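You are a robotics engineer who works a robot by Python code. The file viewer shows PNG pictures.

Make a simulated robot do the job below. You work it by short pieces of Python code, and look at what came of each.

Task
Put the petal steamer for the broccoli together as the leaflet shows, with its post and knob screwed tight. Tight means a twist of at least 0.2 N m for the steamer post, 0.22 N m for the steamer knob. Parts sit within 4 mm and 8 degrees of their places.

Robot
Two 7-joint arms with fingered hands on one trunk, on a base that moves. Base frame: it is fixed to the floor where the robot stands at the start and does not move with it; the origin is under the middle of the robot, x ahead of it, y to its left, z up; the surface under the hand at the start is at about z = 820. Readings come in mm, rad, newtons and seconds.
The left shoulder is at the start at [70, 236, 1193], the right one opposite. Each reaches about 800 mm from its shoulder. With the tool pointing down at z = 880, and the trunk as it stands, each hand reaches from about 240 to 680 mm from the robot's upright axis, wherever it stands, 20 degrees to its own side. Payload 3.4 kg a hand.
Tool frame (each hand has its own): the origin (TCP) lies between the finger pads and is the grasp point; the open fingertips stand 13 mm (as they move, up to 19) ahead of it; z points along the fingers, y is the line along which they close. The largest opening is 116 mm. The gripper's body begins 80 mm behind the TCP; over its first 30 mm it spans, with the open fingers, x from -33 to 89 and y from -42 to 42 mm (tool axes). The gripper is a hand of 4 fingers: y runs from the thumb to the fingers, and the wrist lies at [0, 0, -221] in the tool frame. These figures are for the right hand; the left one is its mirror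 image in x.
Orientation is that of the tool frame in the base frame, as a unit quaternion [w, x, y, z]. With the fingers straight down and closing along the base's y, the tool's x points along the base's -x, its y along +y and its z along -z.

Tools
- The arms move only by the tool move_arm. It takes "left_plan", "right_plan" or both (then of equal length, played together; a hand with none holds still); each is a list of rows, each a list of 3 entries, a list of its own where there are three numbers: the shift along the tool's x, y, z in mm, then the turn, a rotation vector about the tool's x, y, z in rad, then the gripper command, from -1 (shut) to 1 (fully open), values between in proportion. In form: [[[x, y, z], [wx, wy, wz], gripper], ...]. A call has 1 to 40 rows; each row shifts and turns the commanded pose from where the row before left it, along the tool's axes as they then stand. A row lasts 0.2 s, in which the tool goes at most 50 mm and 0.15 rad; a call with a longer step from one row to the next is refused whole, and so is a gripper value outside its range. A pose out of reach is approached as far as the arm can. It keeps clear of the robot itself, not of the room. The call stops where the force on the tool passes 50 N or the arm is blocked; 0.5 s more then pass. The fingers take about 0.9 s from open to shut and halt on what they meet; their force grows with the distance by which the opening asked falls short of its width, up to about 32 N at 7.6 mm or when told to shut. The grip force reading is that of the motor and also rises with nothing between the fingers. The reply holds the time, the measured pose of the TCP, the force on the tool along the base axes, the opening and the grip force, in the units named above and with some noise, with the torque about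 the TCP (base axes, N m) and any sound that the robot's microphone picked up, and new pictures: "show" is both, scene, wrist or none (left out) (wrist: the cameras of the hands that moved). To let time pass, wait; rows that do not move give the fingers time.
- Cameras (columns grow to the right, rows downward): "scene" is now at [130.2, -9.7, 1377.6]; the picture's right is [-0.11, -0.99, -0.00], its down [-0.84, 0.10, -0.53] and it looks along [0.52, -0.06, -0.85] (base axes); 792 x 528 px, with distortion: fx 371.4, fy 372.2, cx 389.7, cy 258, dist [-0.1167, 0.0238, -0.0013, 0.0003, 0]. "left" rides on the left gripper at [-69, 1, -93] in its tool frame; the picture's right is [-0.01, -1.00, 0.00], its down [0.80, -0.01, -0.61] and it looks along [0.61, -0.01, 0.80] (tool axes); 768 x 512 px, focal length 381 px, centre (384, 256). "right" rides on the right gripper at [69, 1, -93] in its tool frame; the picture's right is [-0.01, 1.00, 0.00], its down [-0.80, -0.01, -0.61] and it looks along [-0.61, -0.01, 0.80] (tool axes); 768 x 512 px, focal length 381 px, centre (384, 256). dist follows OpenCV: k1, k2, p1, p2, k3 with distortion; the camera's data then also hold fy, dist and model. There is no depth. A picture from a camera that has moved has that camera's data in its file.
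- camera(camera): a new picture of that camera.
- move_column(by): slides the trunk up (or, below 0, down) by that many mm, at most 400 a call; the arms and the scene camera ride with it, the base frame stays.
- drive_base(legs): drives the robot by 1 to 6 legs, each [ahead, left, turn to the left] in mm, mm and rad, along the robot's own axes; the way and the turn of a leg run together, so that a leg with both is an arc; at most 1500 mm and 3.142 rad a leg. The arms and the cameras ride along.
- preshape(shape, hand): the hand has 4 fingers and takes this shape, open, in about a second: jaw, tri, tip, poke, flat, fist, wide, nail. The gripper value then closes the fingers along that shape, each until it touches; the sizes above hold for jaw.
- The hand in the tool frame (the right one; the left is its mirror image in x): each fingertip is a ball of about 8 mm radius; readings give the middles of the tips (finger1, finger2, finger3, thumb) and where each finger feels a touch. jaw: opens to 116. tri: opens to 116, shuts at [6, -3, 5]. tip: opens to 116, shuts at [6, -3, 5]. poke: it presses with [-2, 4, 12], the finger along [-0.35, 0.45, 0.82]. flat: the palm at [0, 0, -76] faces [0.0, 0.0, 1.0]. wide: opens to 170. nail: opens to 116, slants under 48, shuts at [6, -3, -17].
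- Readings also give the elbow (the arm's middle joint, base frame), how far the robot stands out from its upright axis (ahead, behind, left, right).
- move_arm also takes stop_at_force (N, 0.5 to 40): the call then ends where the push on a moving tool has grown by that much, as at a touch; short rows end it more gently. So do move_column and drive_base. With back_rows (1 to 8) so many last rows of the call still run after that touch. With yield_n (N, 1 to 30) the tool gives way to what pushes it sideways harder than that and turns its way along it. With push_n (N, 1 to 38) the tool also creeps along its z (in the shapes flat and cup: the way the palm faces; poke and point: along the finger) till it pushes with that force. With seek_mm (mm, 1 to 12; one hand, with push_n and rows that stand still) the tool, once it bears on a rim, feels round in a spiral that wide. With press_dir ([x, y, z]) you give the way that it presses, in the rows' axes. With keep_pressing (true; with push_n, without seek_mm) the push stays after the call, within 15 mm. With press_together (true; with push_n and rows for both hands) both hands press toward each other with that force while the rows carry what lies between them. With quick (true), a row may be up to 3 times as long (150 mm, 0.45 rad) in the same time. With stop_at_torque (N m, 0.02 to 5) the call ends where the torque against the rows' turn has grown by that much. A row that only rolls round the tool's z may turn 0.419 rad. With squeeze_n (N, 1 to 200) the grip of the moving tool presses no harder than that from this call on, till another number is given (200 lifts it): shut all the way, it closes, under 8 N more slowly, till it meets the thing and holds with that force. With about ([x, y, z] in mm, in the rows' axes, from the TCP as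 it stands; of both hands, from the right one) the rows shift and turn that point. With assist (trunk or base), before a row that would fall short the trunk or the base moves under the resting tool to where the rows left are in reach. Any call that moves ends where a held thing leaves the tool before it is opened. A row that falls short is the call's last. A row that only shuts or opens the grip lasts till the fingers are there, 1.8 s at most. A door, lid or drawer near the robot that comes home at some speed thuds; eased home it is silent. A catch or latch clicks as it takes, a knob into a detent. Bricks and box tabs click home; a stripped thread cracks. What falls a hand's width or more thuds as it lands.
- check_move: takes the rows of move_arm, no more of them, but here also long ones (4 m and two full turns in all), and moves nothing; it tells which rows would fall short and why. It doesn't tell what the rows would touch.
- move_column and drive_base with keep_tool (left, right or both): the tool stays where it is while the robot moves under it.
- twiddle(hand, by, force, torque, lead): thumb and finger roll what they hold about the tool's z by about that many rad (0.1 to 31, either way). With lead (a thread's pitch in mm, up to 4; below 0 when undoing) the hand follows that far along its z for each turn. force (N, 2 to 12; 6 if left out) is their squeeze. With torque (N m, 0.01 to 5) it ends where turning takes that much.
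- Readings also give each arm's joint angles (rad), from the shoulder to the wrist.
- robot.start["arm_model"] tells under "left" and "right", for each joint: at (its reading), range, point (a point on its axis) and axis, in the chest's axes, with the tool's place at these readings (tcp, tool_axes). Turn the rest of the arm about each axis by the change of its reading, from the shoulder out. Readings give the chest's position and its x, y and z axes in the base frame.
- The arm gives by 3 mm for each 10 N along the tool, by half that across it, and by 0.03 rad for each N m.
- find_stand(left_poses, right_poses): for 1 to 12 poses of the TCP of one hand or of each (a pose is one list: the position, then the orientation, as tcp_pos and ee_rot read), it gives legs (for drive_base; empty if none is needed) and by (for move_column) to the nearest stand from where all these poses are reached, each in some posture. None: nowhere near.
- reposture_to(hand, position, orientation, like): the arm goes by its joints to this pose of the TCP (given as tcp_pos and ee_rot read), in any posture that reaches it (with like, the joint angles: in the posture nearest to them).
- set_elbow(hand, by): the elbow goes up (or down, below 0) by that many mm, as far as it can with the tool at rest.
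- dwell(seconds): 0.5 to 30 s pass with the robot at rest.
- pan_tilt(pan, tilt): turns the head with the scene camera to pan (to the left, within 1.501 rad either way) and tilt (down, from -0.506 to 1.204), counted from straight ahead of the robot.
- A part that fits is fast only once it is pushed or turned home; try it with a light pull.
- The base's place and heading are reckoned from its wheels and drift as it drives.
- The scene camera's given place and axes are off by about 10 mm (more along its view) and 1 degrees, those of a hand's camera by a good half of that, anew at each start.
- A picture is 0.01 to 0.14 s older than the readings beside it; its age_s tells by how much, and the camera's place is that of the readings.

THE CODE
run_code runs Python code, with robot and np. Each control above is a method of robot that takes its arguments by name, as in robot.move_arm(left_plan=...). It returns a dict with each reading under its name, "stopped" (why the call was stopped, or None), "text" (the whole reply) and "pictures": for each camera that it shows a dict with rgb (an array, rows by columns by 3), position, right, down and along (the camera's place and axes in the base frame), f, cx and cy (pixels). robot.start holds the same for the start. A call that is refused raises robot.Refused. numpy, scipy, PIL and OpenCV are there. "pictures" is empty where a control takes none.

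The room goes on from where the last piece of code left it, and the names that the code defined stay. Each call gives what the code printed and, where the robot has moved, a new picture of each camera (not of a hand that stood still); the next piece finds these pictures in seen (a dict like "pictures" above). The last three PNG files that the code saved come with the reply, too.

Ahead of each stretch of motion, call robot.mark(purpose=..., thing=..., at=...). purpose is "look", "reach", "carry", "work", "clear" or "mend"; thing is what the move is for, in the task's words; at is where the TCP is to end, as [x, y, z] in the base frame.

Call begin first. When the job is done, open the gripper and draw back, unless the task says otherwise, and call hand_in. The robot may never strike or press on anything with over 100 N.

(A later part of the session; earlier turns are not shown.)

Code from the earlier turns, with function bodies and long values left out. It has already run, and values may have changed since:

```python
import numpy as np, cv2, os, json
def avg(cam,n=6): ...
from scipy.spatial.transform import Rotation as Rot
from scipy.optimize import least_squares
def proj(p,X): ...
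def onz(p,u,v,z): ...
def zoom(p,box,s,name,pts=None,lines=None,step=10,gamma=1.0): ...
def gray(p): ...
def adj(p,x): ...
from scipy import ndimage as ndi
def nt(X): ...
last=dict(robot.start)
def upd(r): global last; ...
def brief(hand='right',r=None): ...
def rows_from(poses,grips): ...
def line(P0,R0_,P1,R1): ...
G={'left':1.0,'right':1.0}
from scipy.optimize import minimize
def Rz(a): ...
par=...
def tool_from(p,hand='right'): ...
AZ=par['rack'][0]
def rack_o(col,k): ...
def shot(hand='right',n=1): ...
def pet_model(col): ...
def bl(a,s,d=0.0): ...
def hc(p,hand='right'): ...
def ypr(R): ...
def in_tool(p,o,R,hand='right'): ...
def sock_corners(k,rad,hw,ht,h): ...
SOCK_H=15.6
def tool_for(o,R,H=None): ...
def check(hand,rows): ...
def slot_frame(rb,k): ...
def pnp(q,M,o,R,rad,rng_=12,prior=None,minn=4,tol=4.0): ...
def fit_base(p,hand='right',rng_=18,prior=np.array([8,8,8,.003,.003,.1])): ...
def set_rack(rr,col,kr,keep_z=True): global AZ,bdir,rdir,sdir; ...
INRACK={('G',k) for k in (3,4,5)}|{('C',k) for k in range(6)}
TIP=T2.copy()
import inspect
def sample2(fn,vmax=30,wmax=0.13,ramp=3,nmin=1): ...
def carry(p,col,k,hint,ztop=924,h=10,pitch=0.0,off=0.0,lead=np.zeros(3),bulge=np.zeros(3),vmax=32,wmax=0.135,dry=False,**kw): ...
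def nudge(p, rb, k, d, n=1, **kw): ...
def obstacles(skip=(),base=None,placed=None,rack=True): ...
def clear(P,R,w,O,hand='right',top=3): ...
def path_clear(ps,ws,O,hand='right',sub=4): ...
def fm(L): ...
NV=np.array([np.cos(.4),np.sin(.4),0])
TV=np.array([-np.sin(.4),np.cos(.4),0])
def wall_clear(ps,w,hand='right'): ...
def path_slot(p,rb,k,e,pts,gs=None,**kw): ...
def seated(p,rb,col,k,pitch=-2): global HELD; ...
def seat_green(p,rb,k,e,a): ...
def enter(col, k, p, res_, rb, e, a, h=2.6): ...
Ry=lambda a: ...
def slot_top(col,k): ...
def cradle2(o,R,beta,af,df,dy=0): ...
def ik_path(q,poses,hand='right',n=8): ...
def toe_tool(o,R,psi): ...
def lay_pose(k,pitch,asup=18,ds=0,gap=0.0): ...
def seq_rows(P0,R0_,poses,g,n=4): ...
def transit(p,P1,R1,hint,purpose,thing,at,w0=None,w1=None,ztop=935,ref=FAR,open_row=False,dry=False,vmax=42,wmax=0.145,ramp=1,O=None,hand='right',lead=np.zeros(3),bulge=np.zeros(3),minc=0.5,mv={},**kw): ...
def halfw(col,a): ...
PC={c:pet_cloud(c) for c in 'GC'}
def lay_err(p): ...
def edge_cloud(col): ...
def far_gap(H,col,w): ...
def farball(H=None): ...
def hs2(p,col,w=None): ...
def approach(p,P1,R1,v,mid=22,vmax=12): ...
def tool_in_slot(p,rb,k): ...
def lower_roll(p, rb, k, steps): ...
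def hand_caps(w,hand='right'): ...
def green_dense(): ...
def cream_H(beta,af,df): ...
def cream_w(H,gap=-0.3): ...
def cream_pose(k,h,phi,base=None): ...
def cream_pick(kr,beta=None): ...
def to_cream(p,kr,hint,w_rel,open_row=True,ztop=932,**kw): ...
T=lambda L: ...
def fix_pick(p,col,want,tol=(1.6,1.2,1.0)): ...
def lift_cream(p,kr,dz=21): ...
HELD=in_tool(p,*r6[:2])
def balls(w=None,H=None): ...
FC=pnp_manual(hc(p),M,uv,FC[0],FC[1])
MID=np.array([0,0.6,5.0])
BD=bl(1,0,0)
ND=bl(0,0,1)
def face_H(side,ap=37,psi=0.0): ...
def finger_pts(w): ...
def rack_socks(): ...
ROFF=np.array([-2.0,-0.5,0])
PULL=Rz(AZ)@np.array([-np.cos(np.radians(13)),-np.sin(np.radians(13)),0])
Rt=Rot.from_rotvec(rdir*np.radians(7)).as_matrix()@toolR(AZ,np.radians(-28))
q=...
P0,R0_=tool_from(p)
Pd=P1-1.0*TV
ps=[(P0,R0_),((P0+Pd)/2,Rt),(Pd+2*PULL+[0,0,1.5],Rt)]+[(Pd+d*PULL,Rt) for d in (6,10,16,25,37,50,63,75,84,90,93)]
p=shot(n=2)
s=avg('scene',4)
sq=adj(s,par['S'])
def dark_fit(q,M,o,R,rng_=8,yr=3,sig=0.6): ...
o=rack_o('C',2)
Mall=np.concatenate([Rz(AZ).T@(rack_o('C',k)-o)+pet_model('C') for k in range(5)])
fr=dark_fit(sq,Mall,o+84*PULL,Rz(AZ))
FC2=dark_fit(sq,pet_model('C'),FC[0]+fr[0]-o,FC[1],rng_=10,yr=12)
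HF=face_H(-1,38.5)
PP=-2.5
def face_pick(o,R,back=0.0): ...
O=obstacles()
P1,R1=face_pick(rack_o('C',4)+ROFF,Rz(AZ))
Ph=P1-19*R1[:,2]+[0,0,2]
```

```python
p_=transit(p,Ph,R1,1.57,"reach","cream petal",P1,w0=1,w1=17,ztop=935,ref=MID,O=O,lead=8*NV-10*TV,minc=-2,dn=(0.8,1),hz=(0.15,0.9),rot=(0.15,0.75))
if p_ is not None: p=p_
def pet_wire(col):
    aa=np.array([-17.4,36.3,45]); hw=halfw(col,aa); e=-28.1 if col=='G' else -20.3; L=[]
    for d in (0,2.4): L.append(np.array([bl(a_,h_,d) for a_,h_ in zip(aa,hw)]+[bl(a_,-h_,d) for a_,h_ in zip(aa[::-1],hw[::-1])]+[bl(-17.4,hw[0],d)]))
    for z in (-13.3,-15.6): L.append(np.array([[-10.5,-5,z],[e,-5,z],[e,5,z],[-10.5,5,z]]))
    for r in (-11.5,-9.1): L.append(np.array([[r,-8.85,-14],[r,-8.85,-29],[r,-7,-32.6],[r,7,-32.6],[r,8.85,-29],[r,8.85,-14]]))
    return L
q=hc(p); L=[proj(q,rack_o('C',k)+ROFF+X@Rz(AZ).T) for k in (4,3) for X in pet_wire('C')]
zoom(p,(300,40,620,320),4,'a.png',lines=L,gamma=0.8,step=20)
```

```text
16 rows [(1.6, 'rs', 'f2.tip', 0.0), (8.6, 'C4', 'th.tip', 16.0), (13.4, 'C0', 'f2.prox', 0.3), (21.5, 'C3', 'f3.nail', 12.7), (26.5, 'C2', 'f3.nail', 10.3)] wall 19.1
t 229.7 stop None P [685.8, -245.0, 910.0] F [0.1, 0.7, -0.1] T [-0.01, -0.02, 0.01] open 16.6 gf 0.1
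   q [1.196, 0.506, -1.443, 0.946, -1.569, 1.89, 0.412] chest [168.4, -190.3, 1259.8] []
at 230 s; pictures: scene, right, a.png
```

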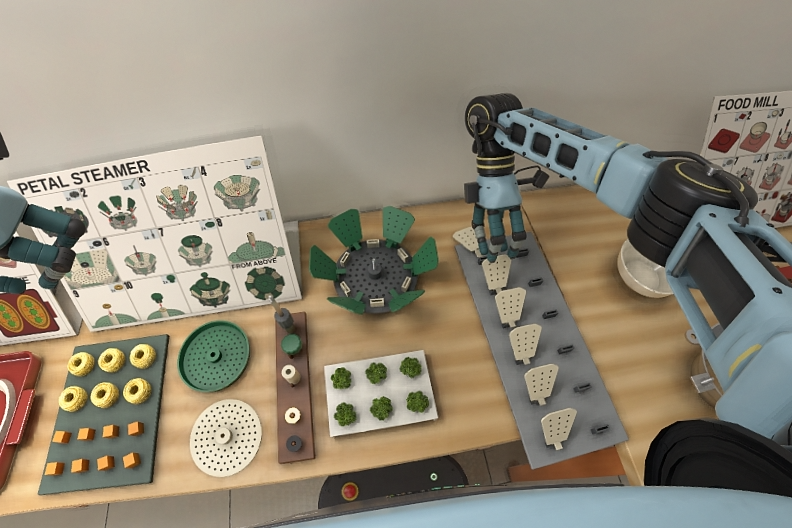

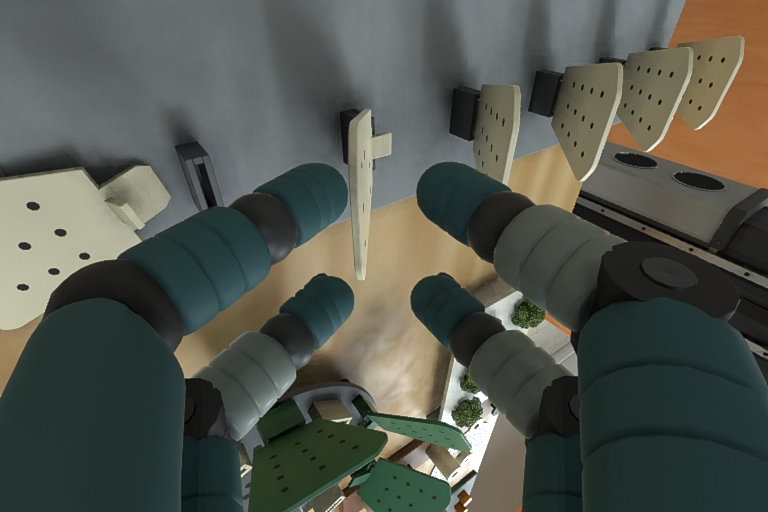

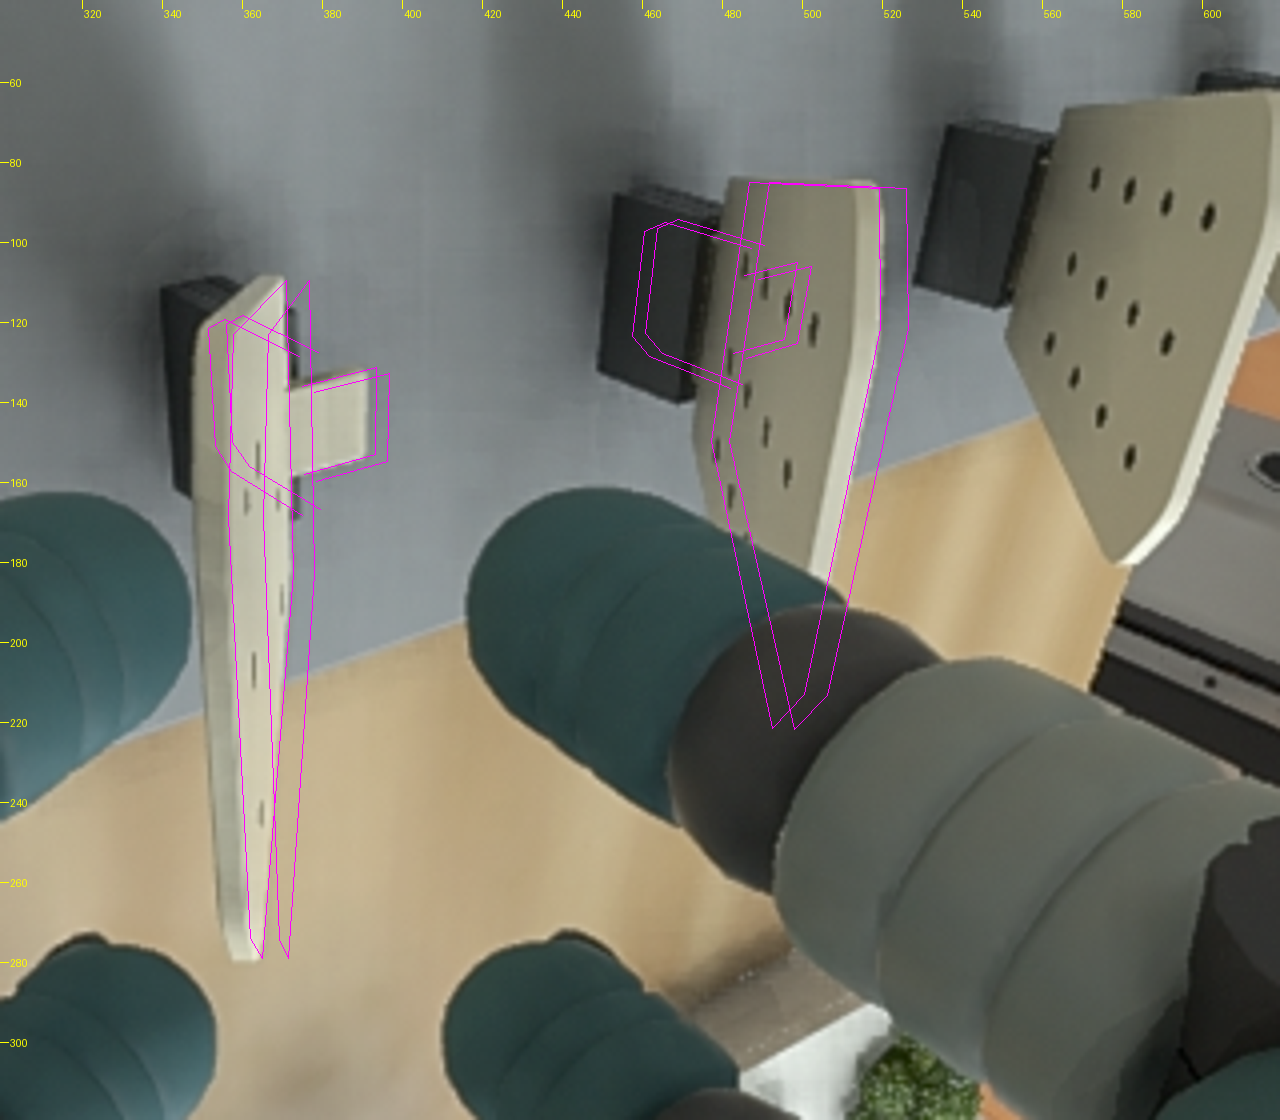

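```python
def fit_rack_b(p,skip=(),rng_=14):
    o=rack_o('C',2); R=Rz(AZ); q=hc(p); nout=R@ND
    use=[ck for ck in INRACK if ck not in skip and (q['position']-rack_o(*ck))@nout>30]
    if not use: return None
    M=np.concatenate([R.T@(rack_o(*ck)-o)+pet_model('C')+bl(0,0,2.4) for ck in use])
    r_=pnp(q,M,o,R,1.4,rng_=rng_,prior=np.array([4,4,4,.003,.003,.01]),tol=3.0)
    return r_
def pet_solids(col='C'):
    W_=pet_wire(col); return [np.r_[W_[0][:-1],W_[1][:-1]],np.r_[W_[2],W_[3]],np.r_[W_[4],W_[5]]]
def pet_edges(col='C',st=1.2):
    W_=pet_wire(col); E=[]
    for X in W_: E+=list(zip(X[:-1],X[1:]))
    for A,B in ((W_[0][:-1],W_[1][:-1]),(W_[2][1:3],W_[3][1:3]),(W_[4][1:5],W_[5][1:5])): E+=list(zip(A,B))
    X=[];D=[]
    for A,B in E:
        l=np.linalg.norm(B-A); n=max(1,int(l/st)); m=min(0.45,1.5/l)
        for t_ in np.linspace(m,1-m,n): X.append(A+(B-A)*t_); D.append((B-A)/l)
    return np.array(X),np.array(D)
PE=pet_edges(); PS=pet_solids()
def sil_pts(q,o,R):
    X,D=PE; uv=proj(q,o+X@R.T); tg=proj(q,o+(X+0.3*D)@R.T)-uv; ln=np.linalg.norm(tg,axis=1); tg/=ln[:,None]+1e-9; nr=np.c_[tg[:,1],-tg[:,0]]
    hull=[cv2.convexHull(proj(q,o+S@R.T).astype(np.float32)) for S in PS]
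    ins=lambda x:any(cv2.pointPolygonTest(h,(float(x[0]),float(x[1])),False)>0 for h in hull)
    keep=[];N=[]
    for i in range(len(X)):
        if ln[i]<0.12: continue
        for sg in (1,-1):
            if not ins(uv[i]+sg*0.3*nr[i]) and not ins(uv[i]+sg*3*nr[i]) and ins(uv[i]-sg*0.5*nr[i]) and ins(uv[i]-sg*2.2*nr[i]): keep.append(i); N.append(sg*nr[i]); break
    return np.array(keep),np.array(N)
def edge_fit(p,o,R,prior=np.array([2,2,2,.05,.03,.03]),rs=(8,4,2,1.5),show=None):
    q=hc(p); im=cv2.GaussianBlur(np.asarray(p['rgb'],np.float32),(0,0),0.5); x=np.zeros(6); c=bl(20,0,0)
    def pose_(x):
        Rn=R@Rot.from_rotvec(x[3:]).as_matrix(); return o+R@(c+x[:3])-Rn@c,Rn
    for rr_ in rs:
        on,Rn=pose_(x); i,N=sil_pts(q,on,Rn); X=PE[0][i]; uv=proj(q,on+X@Rn.T); ts=np.arange(-rr_-2,rr_+2.01,0.25)
        S=uv[:,None]+ts[None,:,None]*N[:,None]; V=np.stack([ndi.map_coordinates(im[...,ch],[S[...,1],S[...,0]],order=1,mode='nearest') for ch in range(3)],-1)
        cream=(V[...,1]>0.9*V[...,0])&(V[...,1]<1.06*V[...,0])&(V[...,2]<0.93*V[...,0])&(V[...,2]>0.6*V[...,0])&(V[...,0]>70)
        Gd=np.linalg.norm(V[:,4:]-V[:,:-4],axis=2); tc=ts[2:-2]; ok=[];tt=[]
        for j in range(len(X)):
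            g_=Gd[j].copy(); m=np.zeros(len(tc),bool); m[6:-6]=cream[j,:-16]&~cream[j,16:]; g2=g_*m*(1-0.3*np.abs(tc)/rr_); k_=g2.argmax()
            if g2[k_]<8 or g_[k_]<g_[k_-1] or g_[k_]<g_[k_+1]: continue
            out=V[j,min(k_+10,len(ts)-1)]
            if out[1]>1.25*out[0] and out[2]>1.25*out[0] : continue   # teal finger
            w_=np.clip(g_[k_-5:k_+6]-0.5*g_[k_],0,None); ok.append(j); tt.append((w_*tc[k_-5:k_+6]).sum()/w_.sum())
        ok=np.array(ok); T_=uv[ok]+np.array(tt)[:,None]*N[ok]
        def f(x):
            on,Rn=pose_(x); return np.r_[((proj(q,on+X[ok]@Rn.T)-T_)*N[ok]).sum(1)/0.35,x/prior]
        s_=least_squares(f,x,loss='soft_l1',x_scale=[1,1,1,.02,.02,.02]); x=s_.x
    on,Rn=pose_(x)
    if show: zoom(p,show,6,'a.png',lines=[proj(q,on+W_@Rn.T) for W_ in pet_wire('C')],pts=T_,gamma=0.8,step=20)
    return on,Rn,len(ok),float(np.median(np.abs(s_.fun[:-6]))*0.35)
rk=fit_rack_b(p); print('rack',rk[0]-rack_o('C',2),ypr(rk[1]),rk[2:])
o4=rk[0]+rk[1]@Rz(AZ).T@(rack_o('C',4)-rack_o('C',2)); R4=rk[1]
pp=shot(n=4); ef=edge_fit(pp,o4,R4,show=(310,90,440,290)); print(R4.T@(ef[0]-o4),ypr(R4.T@ef[1]),ef[2:],'tip',R4.T@(ef[0]+ef[1]@TIP-o4)-TIP)
```

```text
rack [ 1.08  0.17 -1.23] [24.52 -0.15 -0.16] (35, np.float64(0.09553775573006963))
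[-0.96  0.37 -0.59] [-0.06  0.21  0.11] (90, 0.2356477021994811) tip [-1.08  0.44 -0.55]
at 230 s; pictures: a.png
```

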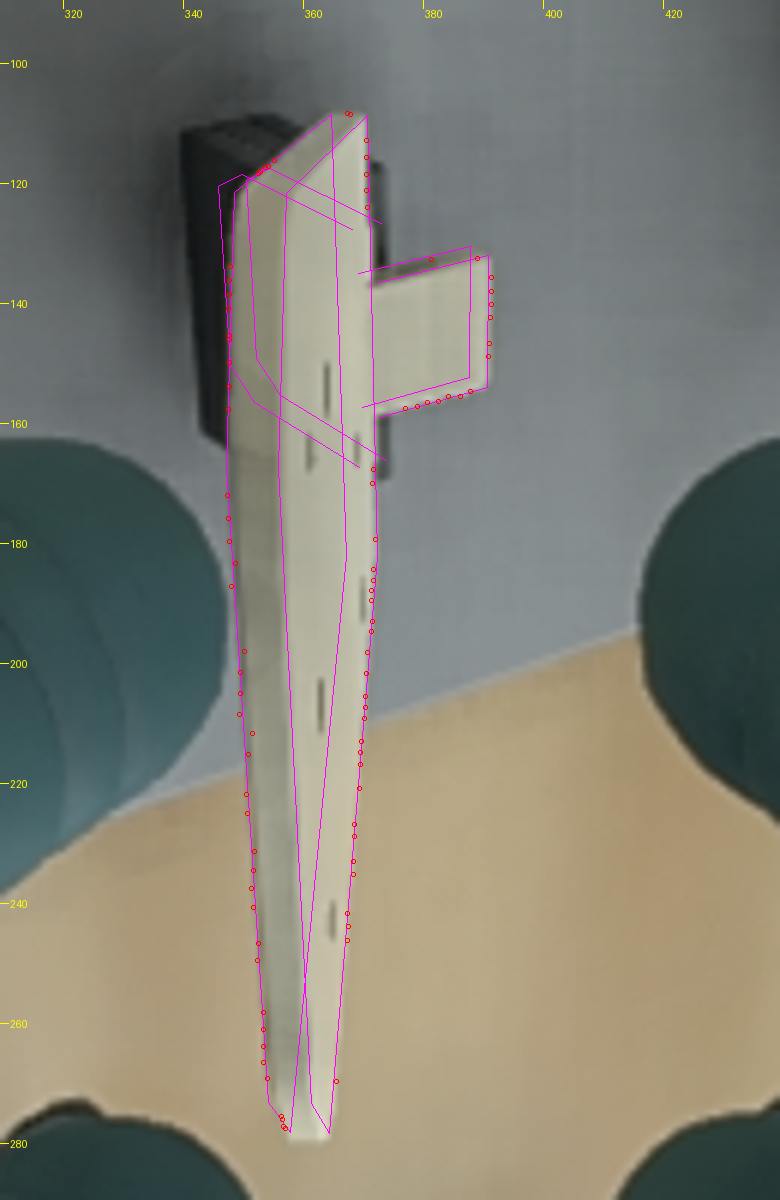

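```python
oo=(ef[0]+o4)/2; RR=Rz(np.radians(ypr(R4)[0])); P1,R1=face_pick(oo,RR)
p=approach(p,P1,R1,-R1[:,2],mid=13,vmax=8); shot(); p=shot(n=3)
def pinch_at(H=None):
    H=H or HELD; x=H[1].T@(MID-H[0]); return np.array([x@BD,x[1],x@ND])
ef=edge_fit(p,oo,RR,show=(320,90,450,330)); HELD=in_tool(p,*ef[:2]); print(ef[0]-oo,ypr(ef[1]),ef[2:],'pinch a,s,d',pinch_at())
rk=fit_rack_b(p); o4=rk[0]+rk[1]@Rz(AZ).T@(rack_o('C',4)-rack_o('C',2)); print('by rack',pinch_at(in_tool(p,o4,rk[1])),rk[2:])
```

```text
t 231.6 stop None P [680.9, -248.8, 894.2] F [-0.5, -0.1, 1.1] T [-0.01, 0.02, 0.03] open 16.6 gf 0.1
   q [1.166, 0.52, -1.45, 0.96, -1.578, 1.85, 0.417] chest [168.5, -189.8, 1259.7] []
[ 0.88 -1.13  1.97] [24.16  0.07  0.17] (65, 0.1899007180815174) pinch a,s,d [38.15  1.19 -0.18]
by rack [38.26  0.6  -0.59] (37, np.float64(0.10178359124686581))
at 232 s; pictures: scene, right, a.png
```

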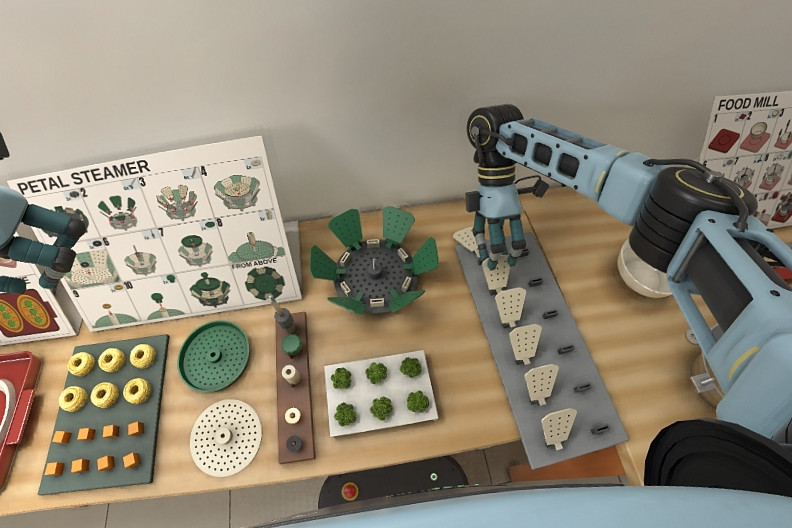

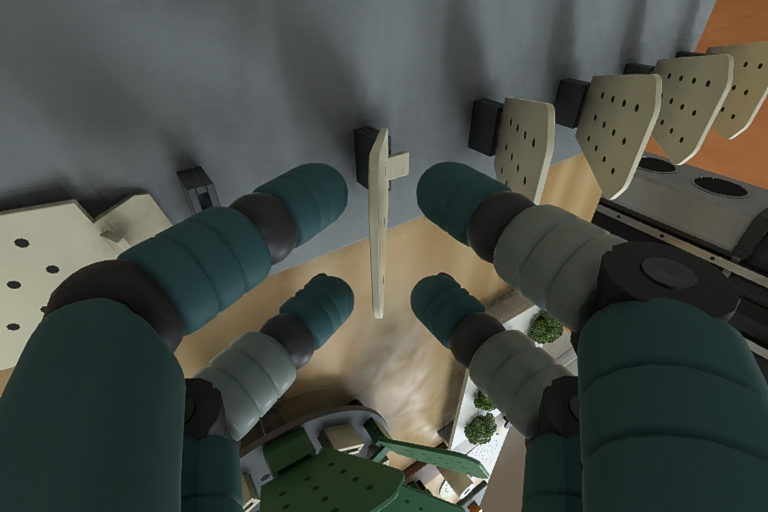

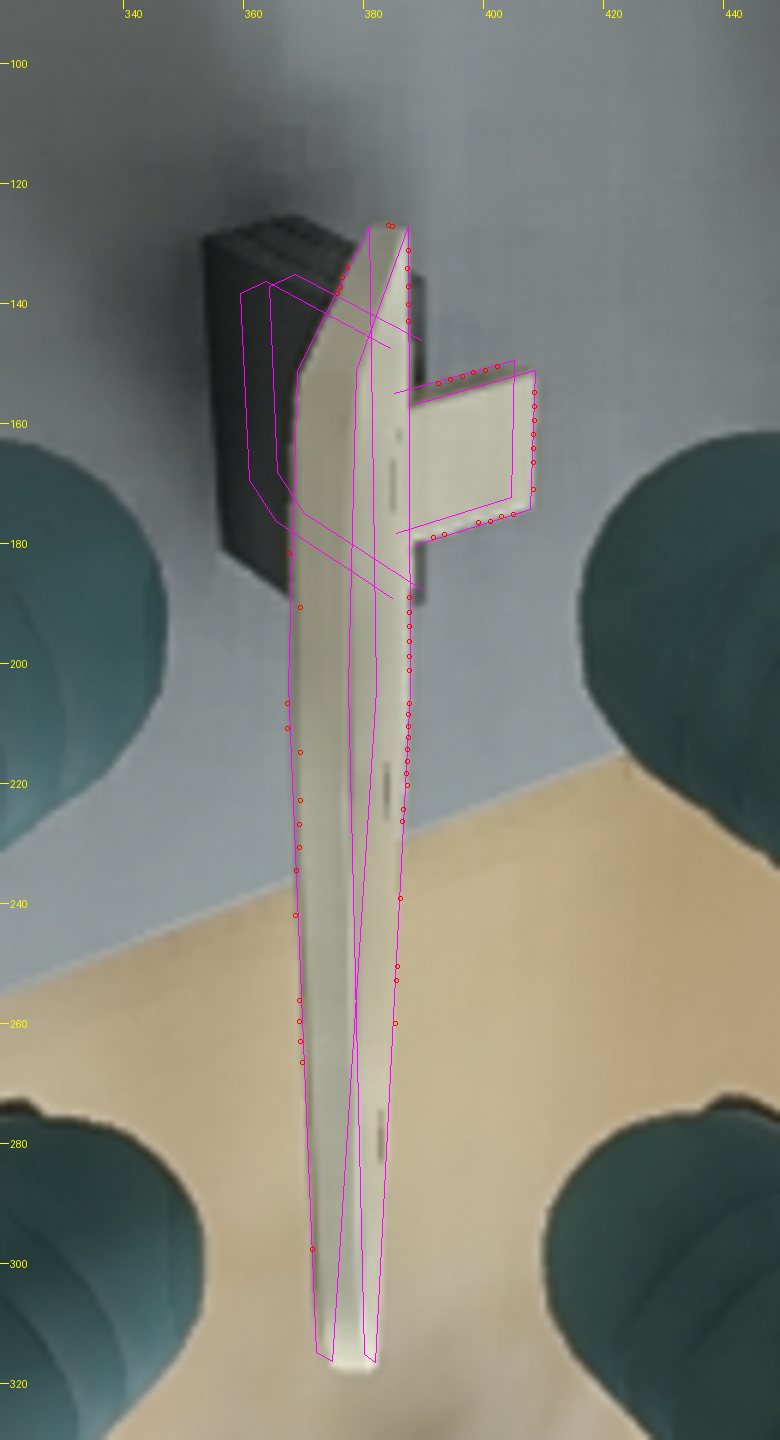

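```python
def pinch_lift(p,kr,dz=24,sq=5):
    global HELD
    P0,R0_=tool_from(p); robot.mark(purpose="carry",thing="cream petal",at=(P0+[0,0,dz]).round(1).tolist())
    a_,s_,d_=pinch_at(); G['right']=-1.0
    upd(robot.move_arm(right_plan=[[[0,0,0],[0,0,0],-1.0]],squeeze_n=sq)); brief(); print(last['right_fingertips'])
    if sum(x is not None for x in last.get('right_touch',[None]))<3: print('no firm pinch'); return shot(n=2),None
    ps=sample2(line(P0,R0_,P0+[0,0,dz],R0_),vmax=8,ramp=1)
    upd(robot.move_arm(right_plan=rows_from(ps,[-1.0]*len(ps)))); brief(); shot(); p=shot(n=3); INRACK.discard(('C',kr))
    HELD=(HF[0]+HF[1]@bl(38.5-a_,-s_,0),HF[1].copy()); return p,in_hand(p)
def in_hand(p,show=(320,90,450,330),prior=np.array([1,1,1,.03,.05,.02])):
    global HELD
    P,R=tool_from(p); ef=edge_fit(p,P+R@HELD[0],R@HELD[1],prior=prior,show=show); HELD=in_tool(p,*ef[:2])
    print('in hand: pinch',pinch_at(),'rot',np.degrees(Rot.from_matrix(HF[1].T@HELD[1]).as_rotvec()),'tip',HELD[0]+HELD[1]@TIP,'ypr',ypr(ef[1]),ef[2:]); return ef
p,ef=pinch_lift(p,4)
```

```text
t 232.8 stop None P [681.0, -249.1, 894.5] F [0.5, -1.2, 0.6] T [0.01, 0.04, -0.03] open 0.1 gf 5.1
   q [1.168, 0.522, -1.45, 0.962, -1.578, 1.852, 0.417] chest [168.5, -189.8, 1259.7] ['right_touch: [[19.0, 2.1, 5.7], [-18.0, 0.9, 5.2], [-18.9, -0.5, 4.2], [18.3, -0.8, 4.9]]']
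[[18.7, 7.7, 5.3], [-18.7, 7.2, 5.0], [-19.5, -6.7, 3.1], [17.8, -6.9, 4.9]]
t 234.1 stop None P [681.6, -247.3, 917.4] F [-0.3, -0.7, -0.6] T [-0.02, 0.03, -0.02] open 0.1 gf 5.3
   q [1.197, 0.552, -1.435, 1.026, -1.559, 1.892, 0.457] chest [168.5, -189.8, 1259.7] ['right_touch: [[19.1, 2.2, 5.0], [-18.1, 1.2, 3.5], [-19.4, -0.7, 4.4], [18.1, -1.6, 3.7]]']
in hand: pinch [35.51  2.37  1.72] rot [ 0.42  0.63 -1.61] tip [ 0.99 -8.29 72.89] ypr [22.97 -2.3   0.4 ] (63, 0.19806669271830218)
at 234 s; pictures: scene, right, a.png
```

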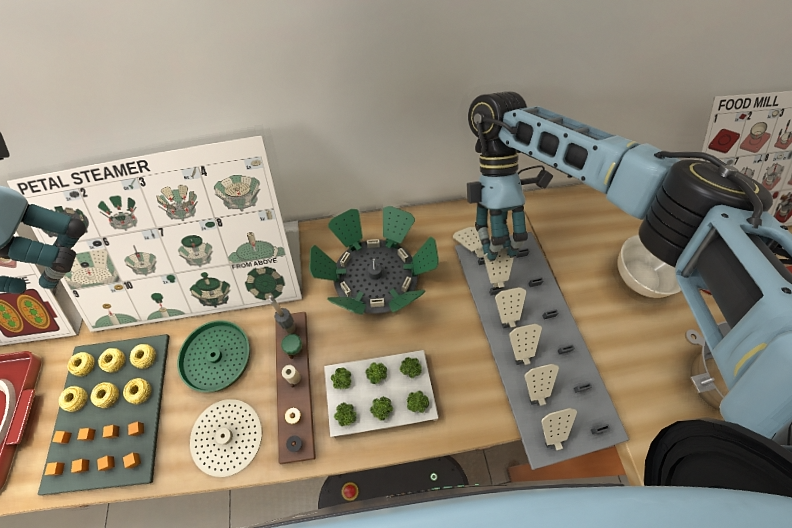

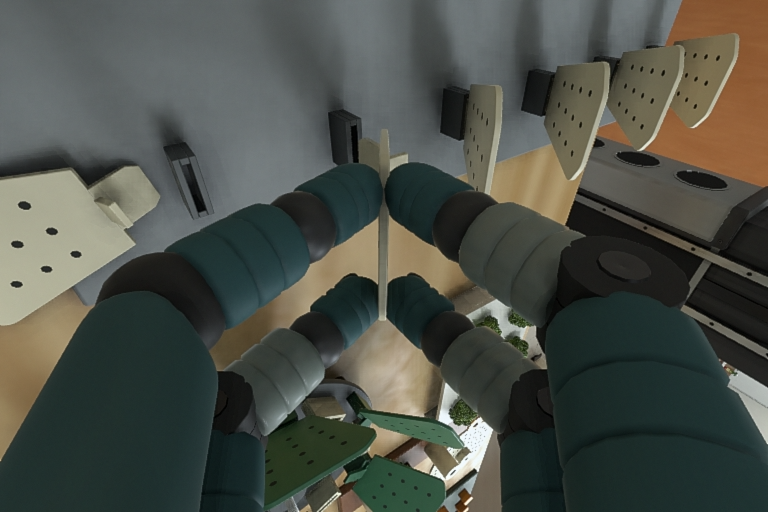

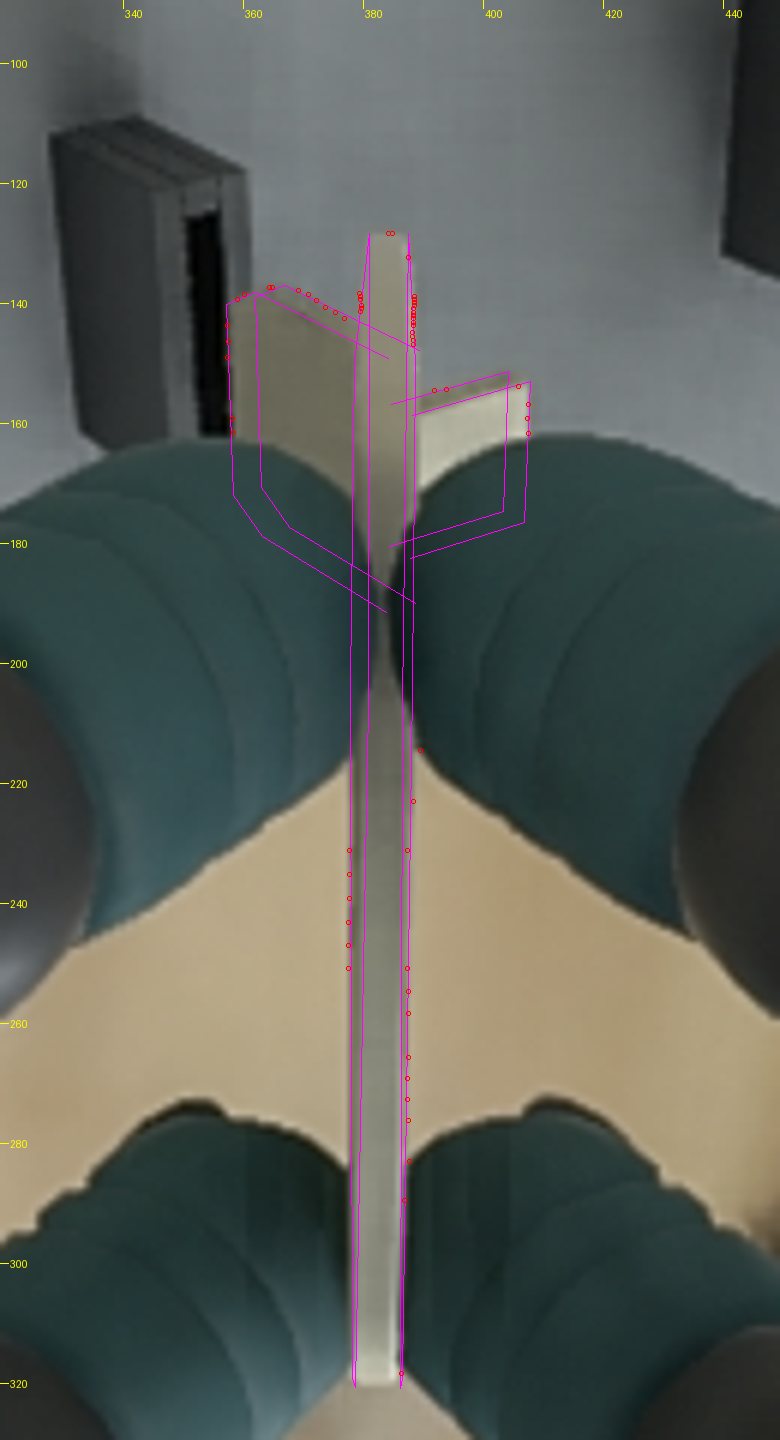

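```python
src=inspect.getsource(edge_fit).replace("o+R@(c+x[:3])-Rn@c,Rn","o+R@(c+bl(*x[:3]))-Rn@c,Rn").replace("c=bl(20,0,0)","c=bl(38,0,1.2)")
exec(src)
HELD=(HF[0]+HF[1]@bl(38.5-38.2,-0.9,0),HF[1].copy()); HP=np.array([0.08,0.3,1,.01,.05,.02])
ef=in_hand(p,prior=HP); H0=(HELD[0].copy(),HELD[1].copy())
def pet_path_clear(ps,col,O):
    X=np.r_[PC[col][::3],np.array([[-10.3,s_,z] for s_ in (-8,0,8) for z in (-20,-26,-31.5)])]; from scipy.spatial import cKDTree; best={}
    for nm,Y in O.items():
        tr=cKDTree(Y)
        for i in range(len(ps)-1):
            f=line(*ps[i],*ps[i+1])
            for s_ in (0,1/3,2/3,1):
                P,R=f(s_); d=tr.query(P+(HELD[0]+X@HELD[1].T)@R.T)[0].min()-2.4
                if nm not in best or d<best[nm][0]: best[nm]=(round(float(d),1),round(i+s_,1))
    return sorted([(v[0],k,v[1]) for k,v in best.items()])[:4]
def carry_c(p,k,hint,dry=False,h=9,ztop=926,**kw):
    ps=carry(p,'C',k,hint,dry=True,vmax=40,wmax=0.145,ztop=ztop,h=h,pitch=np.radians(-3),off=0.5,**kw)
    O=obstacles(); pc=fm(path_clear(ps,0,O,sub=2)); pq=pet_path_clear(ps,'C',O); wc=wall_clear(ps,0); print(pc,pq,'wall',wc)
    rows=rows_from(ps,[G['right']]*len(ps)); P,R=ps[-1]; t=check('right',rows+rows_from([(P,R),(P-[0,0,h+9],R)],[-1.0]))
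    if dry or 'fall short' in t or wc<8 or pc[0][0]<2 or pq[0][0]<2: print(t); return None
    robot.mark(purpose="carry",thing="cream petal",at=(P-[0,0,h+9]).round(1).tolist())
    upd(robot.move_arm(right_plan=rows)); brief(); shot(); return shot(n=3)
carry_c(p,11,-1.17,dry=True,lead=-15*NV,dn=(0.72,1),hz=(0.15,0.8),rot=(0.1,0.78))
```

```text
in hand: pinch [38.15  1.18  1.8 ] rot [ 0.37  0.81 -1.12] tip [ 0.09 -7.98 75.52] ypr [23.46 -2.12  0.33] (76, 0.3838541758224096)
13 rows
every row is in reach
right fingertips at the last pose, as now bent (base frame): [[684.0, -110.0, 938.0], [710.0, -82.0, 937.0], [718.0, -90.0, 929.0], [693.0, -117.0, 929.0]]
[(13.0, 'P0', 'f3.tip', 13.0), (14.4, 'P-2', 'th.tip', 13.0), (53.7, 'C3', 'f2.tip', 0.0), (66.2, 'sock', 'f3.nail', 13.0), (90.7, 'stud', 'f2.nail', 13.0)] [(9.1, 'sock', 13), (14.5, 'P-2', 13), (14.5, 'P0', 13), (14.6, 'C3', 1.7)] wall 17.9
every row is in reach
right fingertips at the last pose, as now bent (base frame): [[684.0, -110.0, 920.0], [710.0, -82.0, 919.0], [718.0, -90.0, 911.0], [693.0, -117.0, 911.0]]
at 234 s; pictures: scene, a.png
```

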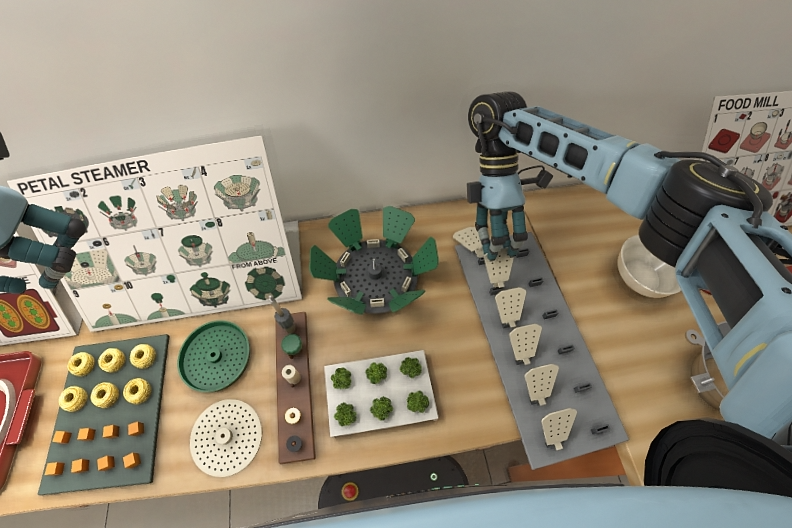

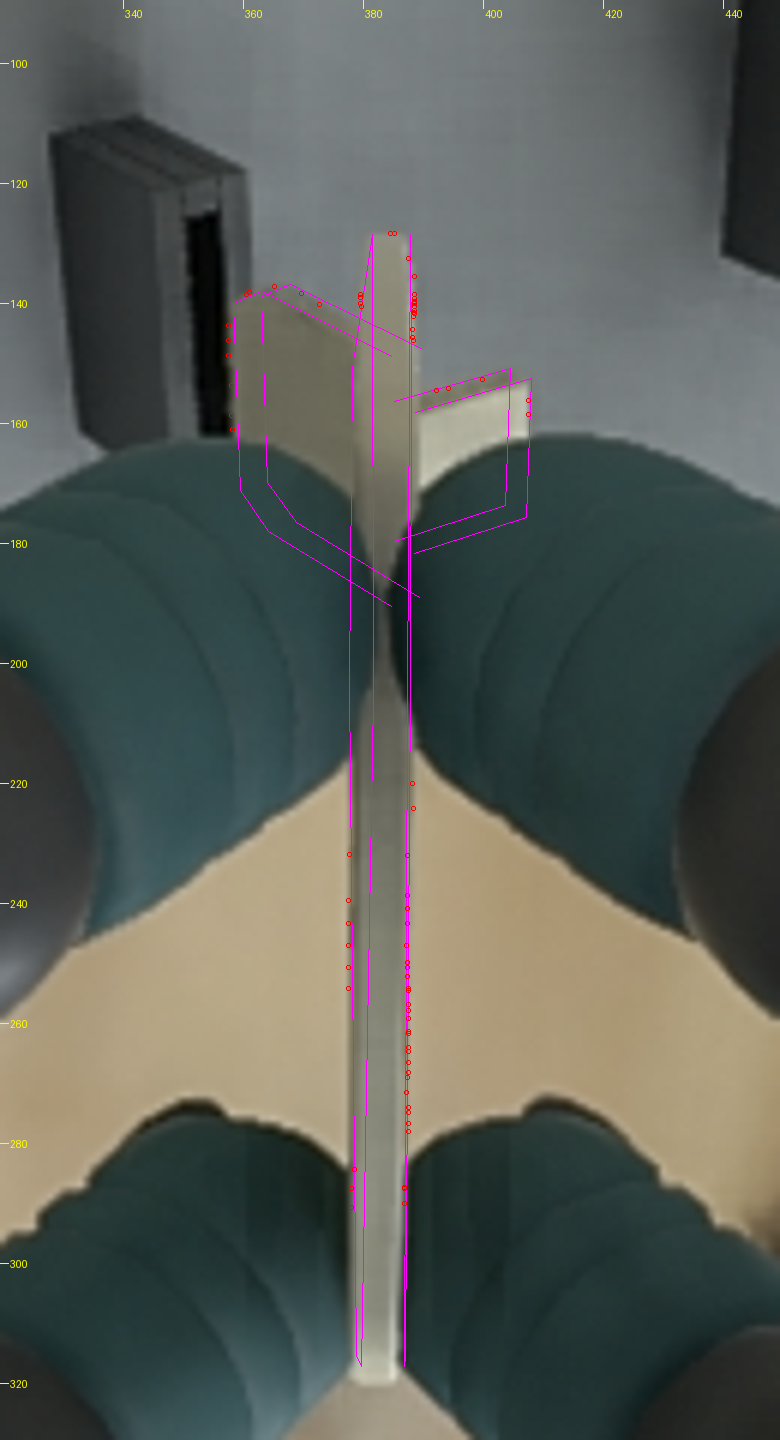

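```python
HELD=(HELD[0]+HELD[1]@bl(0.6,0,0),HELD[1]); ef=in_hand(p,prior=HP,show=None)
p_=carry_c(p,11,-1.17,lead=-15*NV,dn=(0.72,1),hz=(0.15,0.8),rot=(0.1,0.78))
if p_ is not None:
    p=p_; ef=in_hand(p,prior=HP,show=None); rb=fit_base(p); print(None if rb is None else (rb[0],ypr(rb[1]),rb[2:]))
def ov_c(p,ef,rb,k,box=(300,40,520,230),s=6,name='a.png'):
    q=hc(p); L=[proj(q,ef[0]+W_@ef[1].T) for W_ in pet_wire('C')[2:]]
    for kk in (k-1,k,k+1):
        for hw,ht in ((11.9,3.9),(9.4,1.5)):
            c=rb[0]+sock_corners(kk,72 if kk%2==0 else 64,hw,ht,SOCK_H)@rb[1].T; L.append(proj(q,np.r_[c,c[:1]]))
    zoom(p,box,s,name,lines=L,gamma=0.6,step=20)
if rb is not None:
    so,sR=slot_frame(rb,11); print('tip-slot',sR.T@(ef[0]+ef[1]@TIP-so),ypr(sR.T@ef[1])); ov_c(p,ef,rb,11)
```

```text
in hand: pinch [37.52  1.42  1.68] rot [ 0.16  0.64 -1.57] tip [ 0.3  -8.31 74.88] ypr [23.01 -2.3   0.15] (62, 0.18156721786222166)
13 rows
every row is in reach
right fingertips at the last pose, as now bent (base frame): [[684.0, -109.0, 937.0], [710.0, -81.0, 936.0], [718.0, -89.0, 929.0], [693.0, -117.0, 928.0]]
[(12.6, 'P0', 'f3.tip', 13.0), (14.1, 'P-2', 'th.tip', 13.0), (53.7, 'C3', 'f2.tip', 0.0), (65.5, 'sock', 'f3.nail', 13.0), (90.1, 'stud', 'f2.nail', 13.0)] [(9.1, 'sock', 13), (14.5, 'P-2', 13), (14.5, 'P0', 13), (15.1, 'C3', 1.7)] wall 17.4
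t 237.3 stop None P [703.4, -100.1, 934.9] F [0.7, 0.1, 0.1] T [-0.02, 0.0, 0.02] open 0.1 gf 5.1
   q [1.295, 0.518, -1.555, 1.005, -1.114, 1.367, 1.484] chest [168.2, -189.7, 1262.6] ['right_touch: [[19.2, 2.3, 4.6], [-18.1, 1.1, 2.4], [-18.9, -0.8, 4.3], [18.6, -0.4, 4.3]]']
in hand: pinch [37.49  0.97  1.53] rot [-0.87 -0.34 -1.83] tip [ 0.82 -9.64 74.68] ypr [-43.13  -3.94  -1.57] (59, 0.2946064782555095)
(array([628.63, -35.77, 842.67]), array([-12.89,   0.3 ,  -0.26]), (32, np.float64(0.06233100466525179)))
tip-slot [ 2.29 -0.05  9.4 ] [-0.27 -4.07 -1.19]
at 237 s; pictures: scene, right, a.png
```

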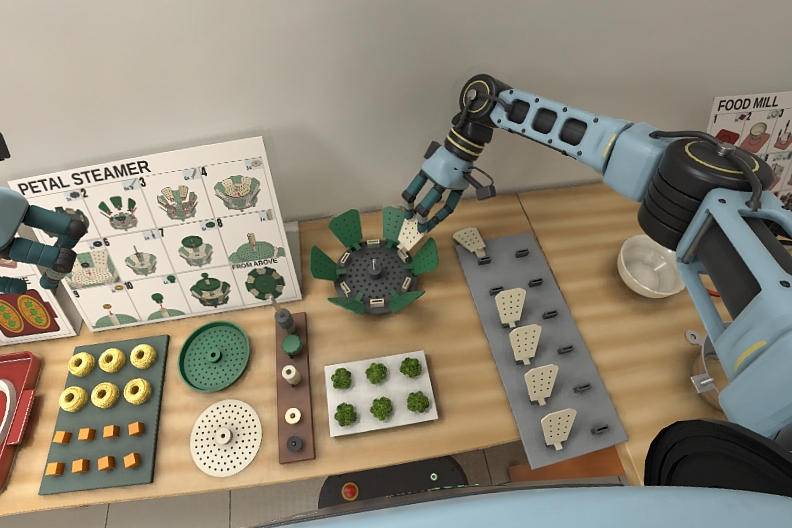

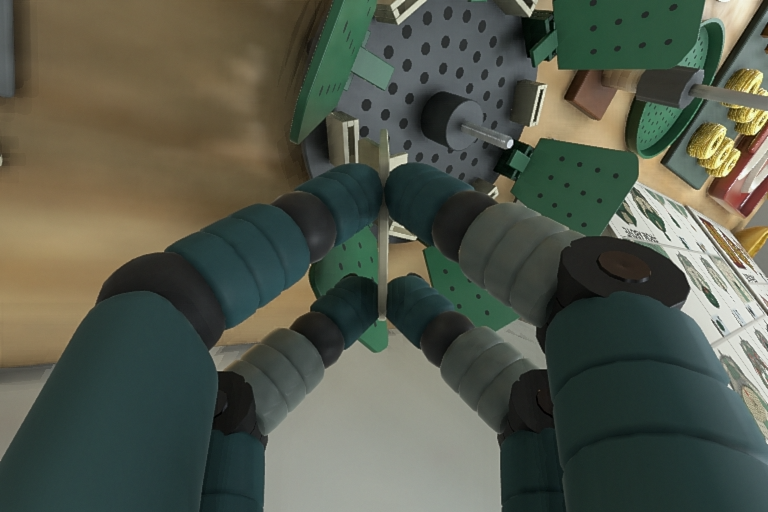

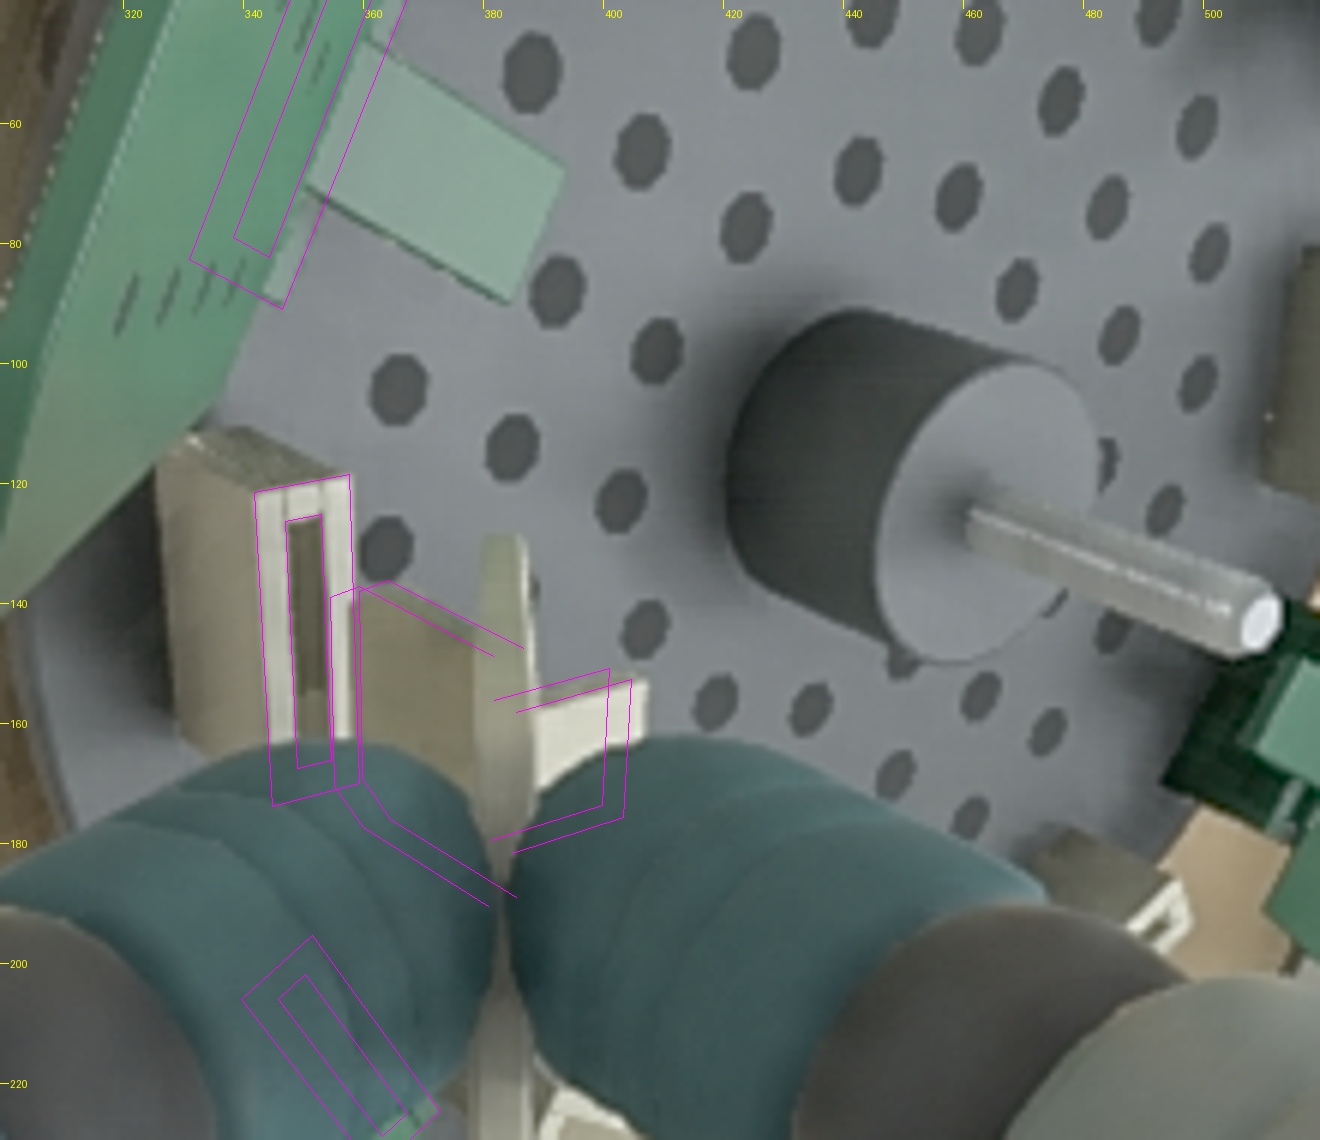

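```python
PE_all=PE; m_=PE_all[0][:,2]>-16.0; PE_top=(PE_all[0][m_],PE_all[1][m_])
HELD=(HF[0].copy(),HF[1]@Rot.from_rotvec(np.radians([0.16,0.64,-1.57])).as_matrix()); HELD=(MID-HELD[1]@bl(37.52,1.42,1.68),HELD[1]); print(HELD[0]+HELD[1]@TIP)
HR0=(HELD[0].copy(),HELD[1].copy())
def look_c(k,fresh=True,show=False,p=None):
    global PE
    if p is None: shot(); p=shot(n=3)
    PE=PE_top; ef=in_hand(p,prior=np.array([0.08,0.15,0.6,.004,.03,.006]),show=None); PE=PE_all
    rb=fit_base(p); so,sR=slot_frame(rb,k); e=sR.T@(ef[0]+ef[1]@TIP-so); a=ypr(sR.T@ef[1]); print('   tip-slot',e,'ypr',a,rb[2])
    if show: ov_c(p,ef,rb,k,box=(310,90,450,200),s=9)
    return p,ef,rb,e,a
p,ef,rb,e,a=look_c(11,p=p)
TREF=HELD[0]+HELD[1]@TIP; t0=tool_in_slot(p,rb,11); d=np.array([0.7,0,2.2])-e
nudge(p,rb,11,d,n=2); p,ef,rb,e,a=look_c(11,show=True); print(d,tool_in_slot(p,rb,11)-t0)
```

```text
[ 0.3  -8.31 74.88]
in hand: pinch [37.51  1.29  1.73] rot [ 0.36  0.33 -1.69] tip [-0.11 -8.63 74.81] ypr [-43.01  -3.25  -0.36] (40, 0.34997909330578014)
   tip-slot [1.35 0.86 9.84] ypr [-0.14 -3.38  0.02] 32
in hand: pinch [37.52  1.32  1.83] rot [ 0.17  0.28 -2.11] tip [-0.14 -8.6  74.82] ypr [-43.51  -3.3   -0.57] (26, 0.3109046771916713)
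   tip-slot [1.23 0.32 1.83] ypr [-0.99 -3.32 -0.28] 32
[-0.65 -0.86 -7.64] [-0.09 -0.57 -8.02]
at 238 s; pictures: scene, right, a.png
```

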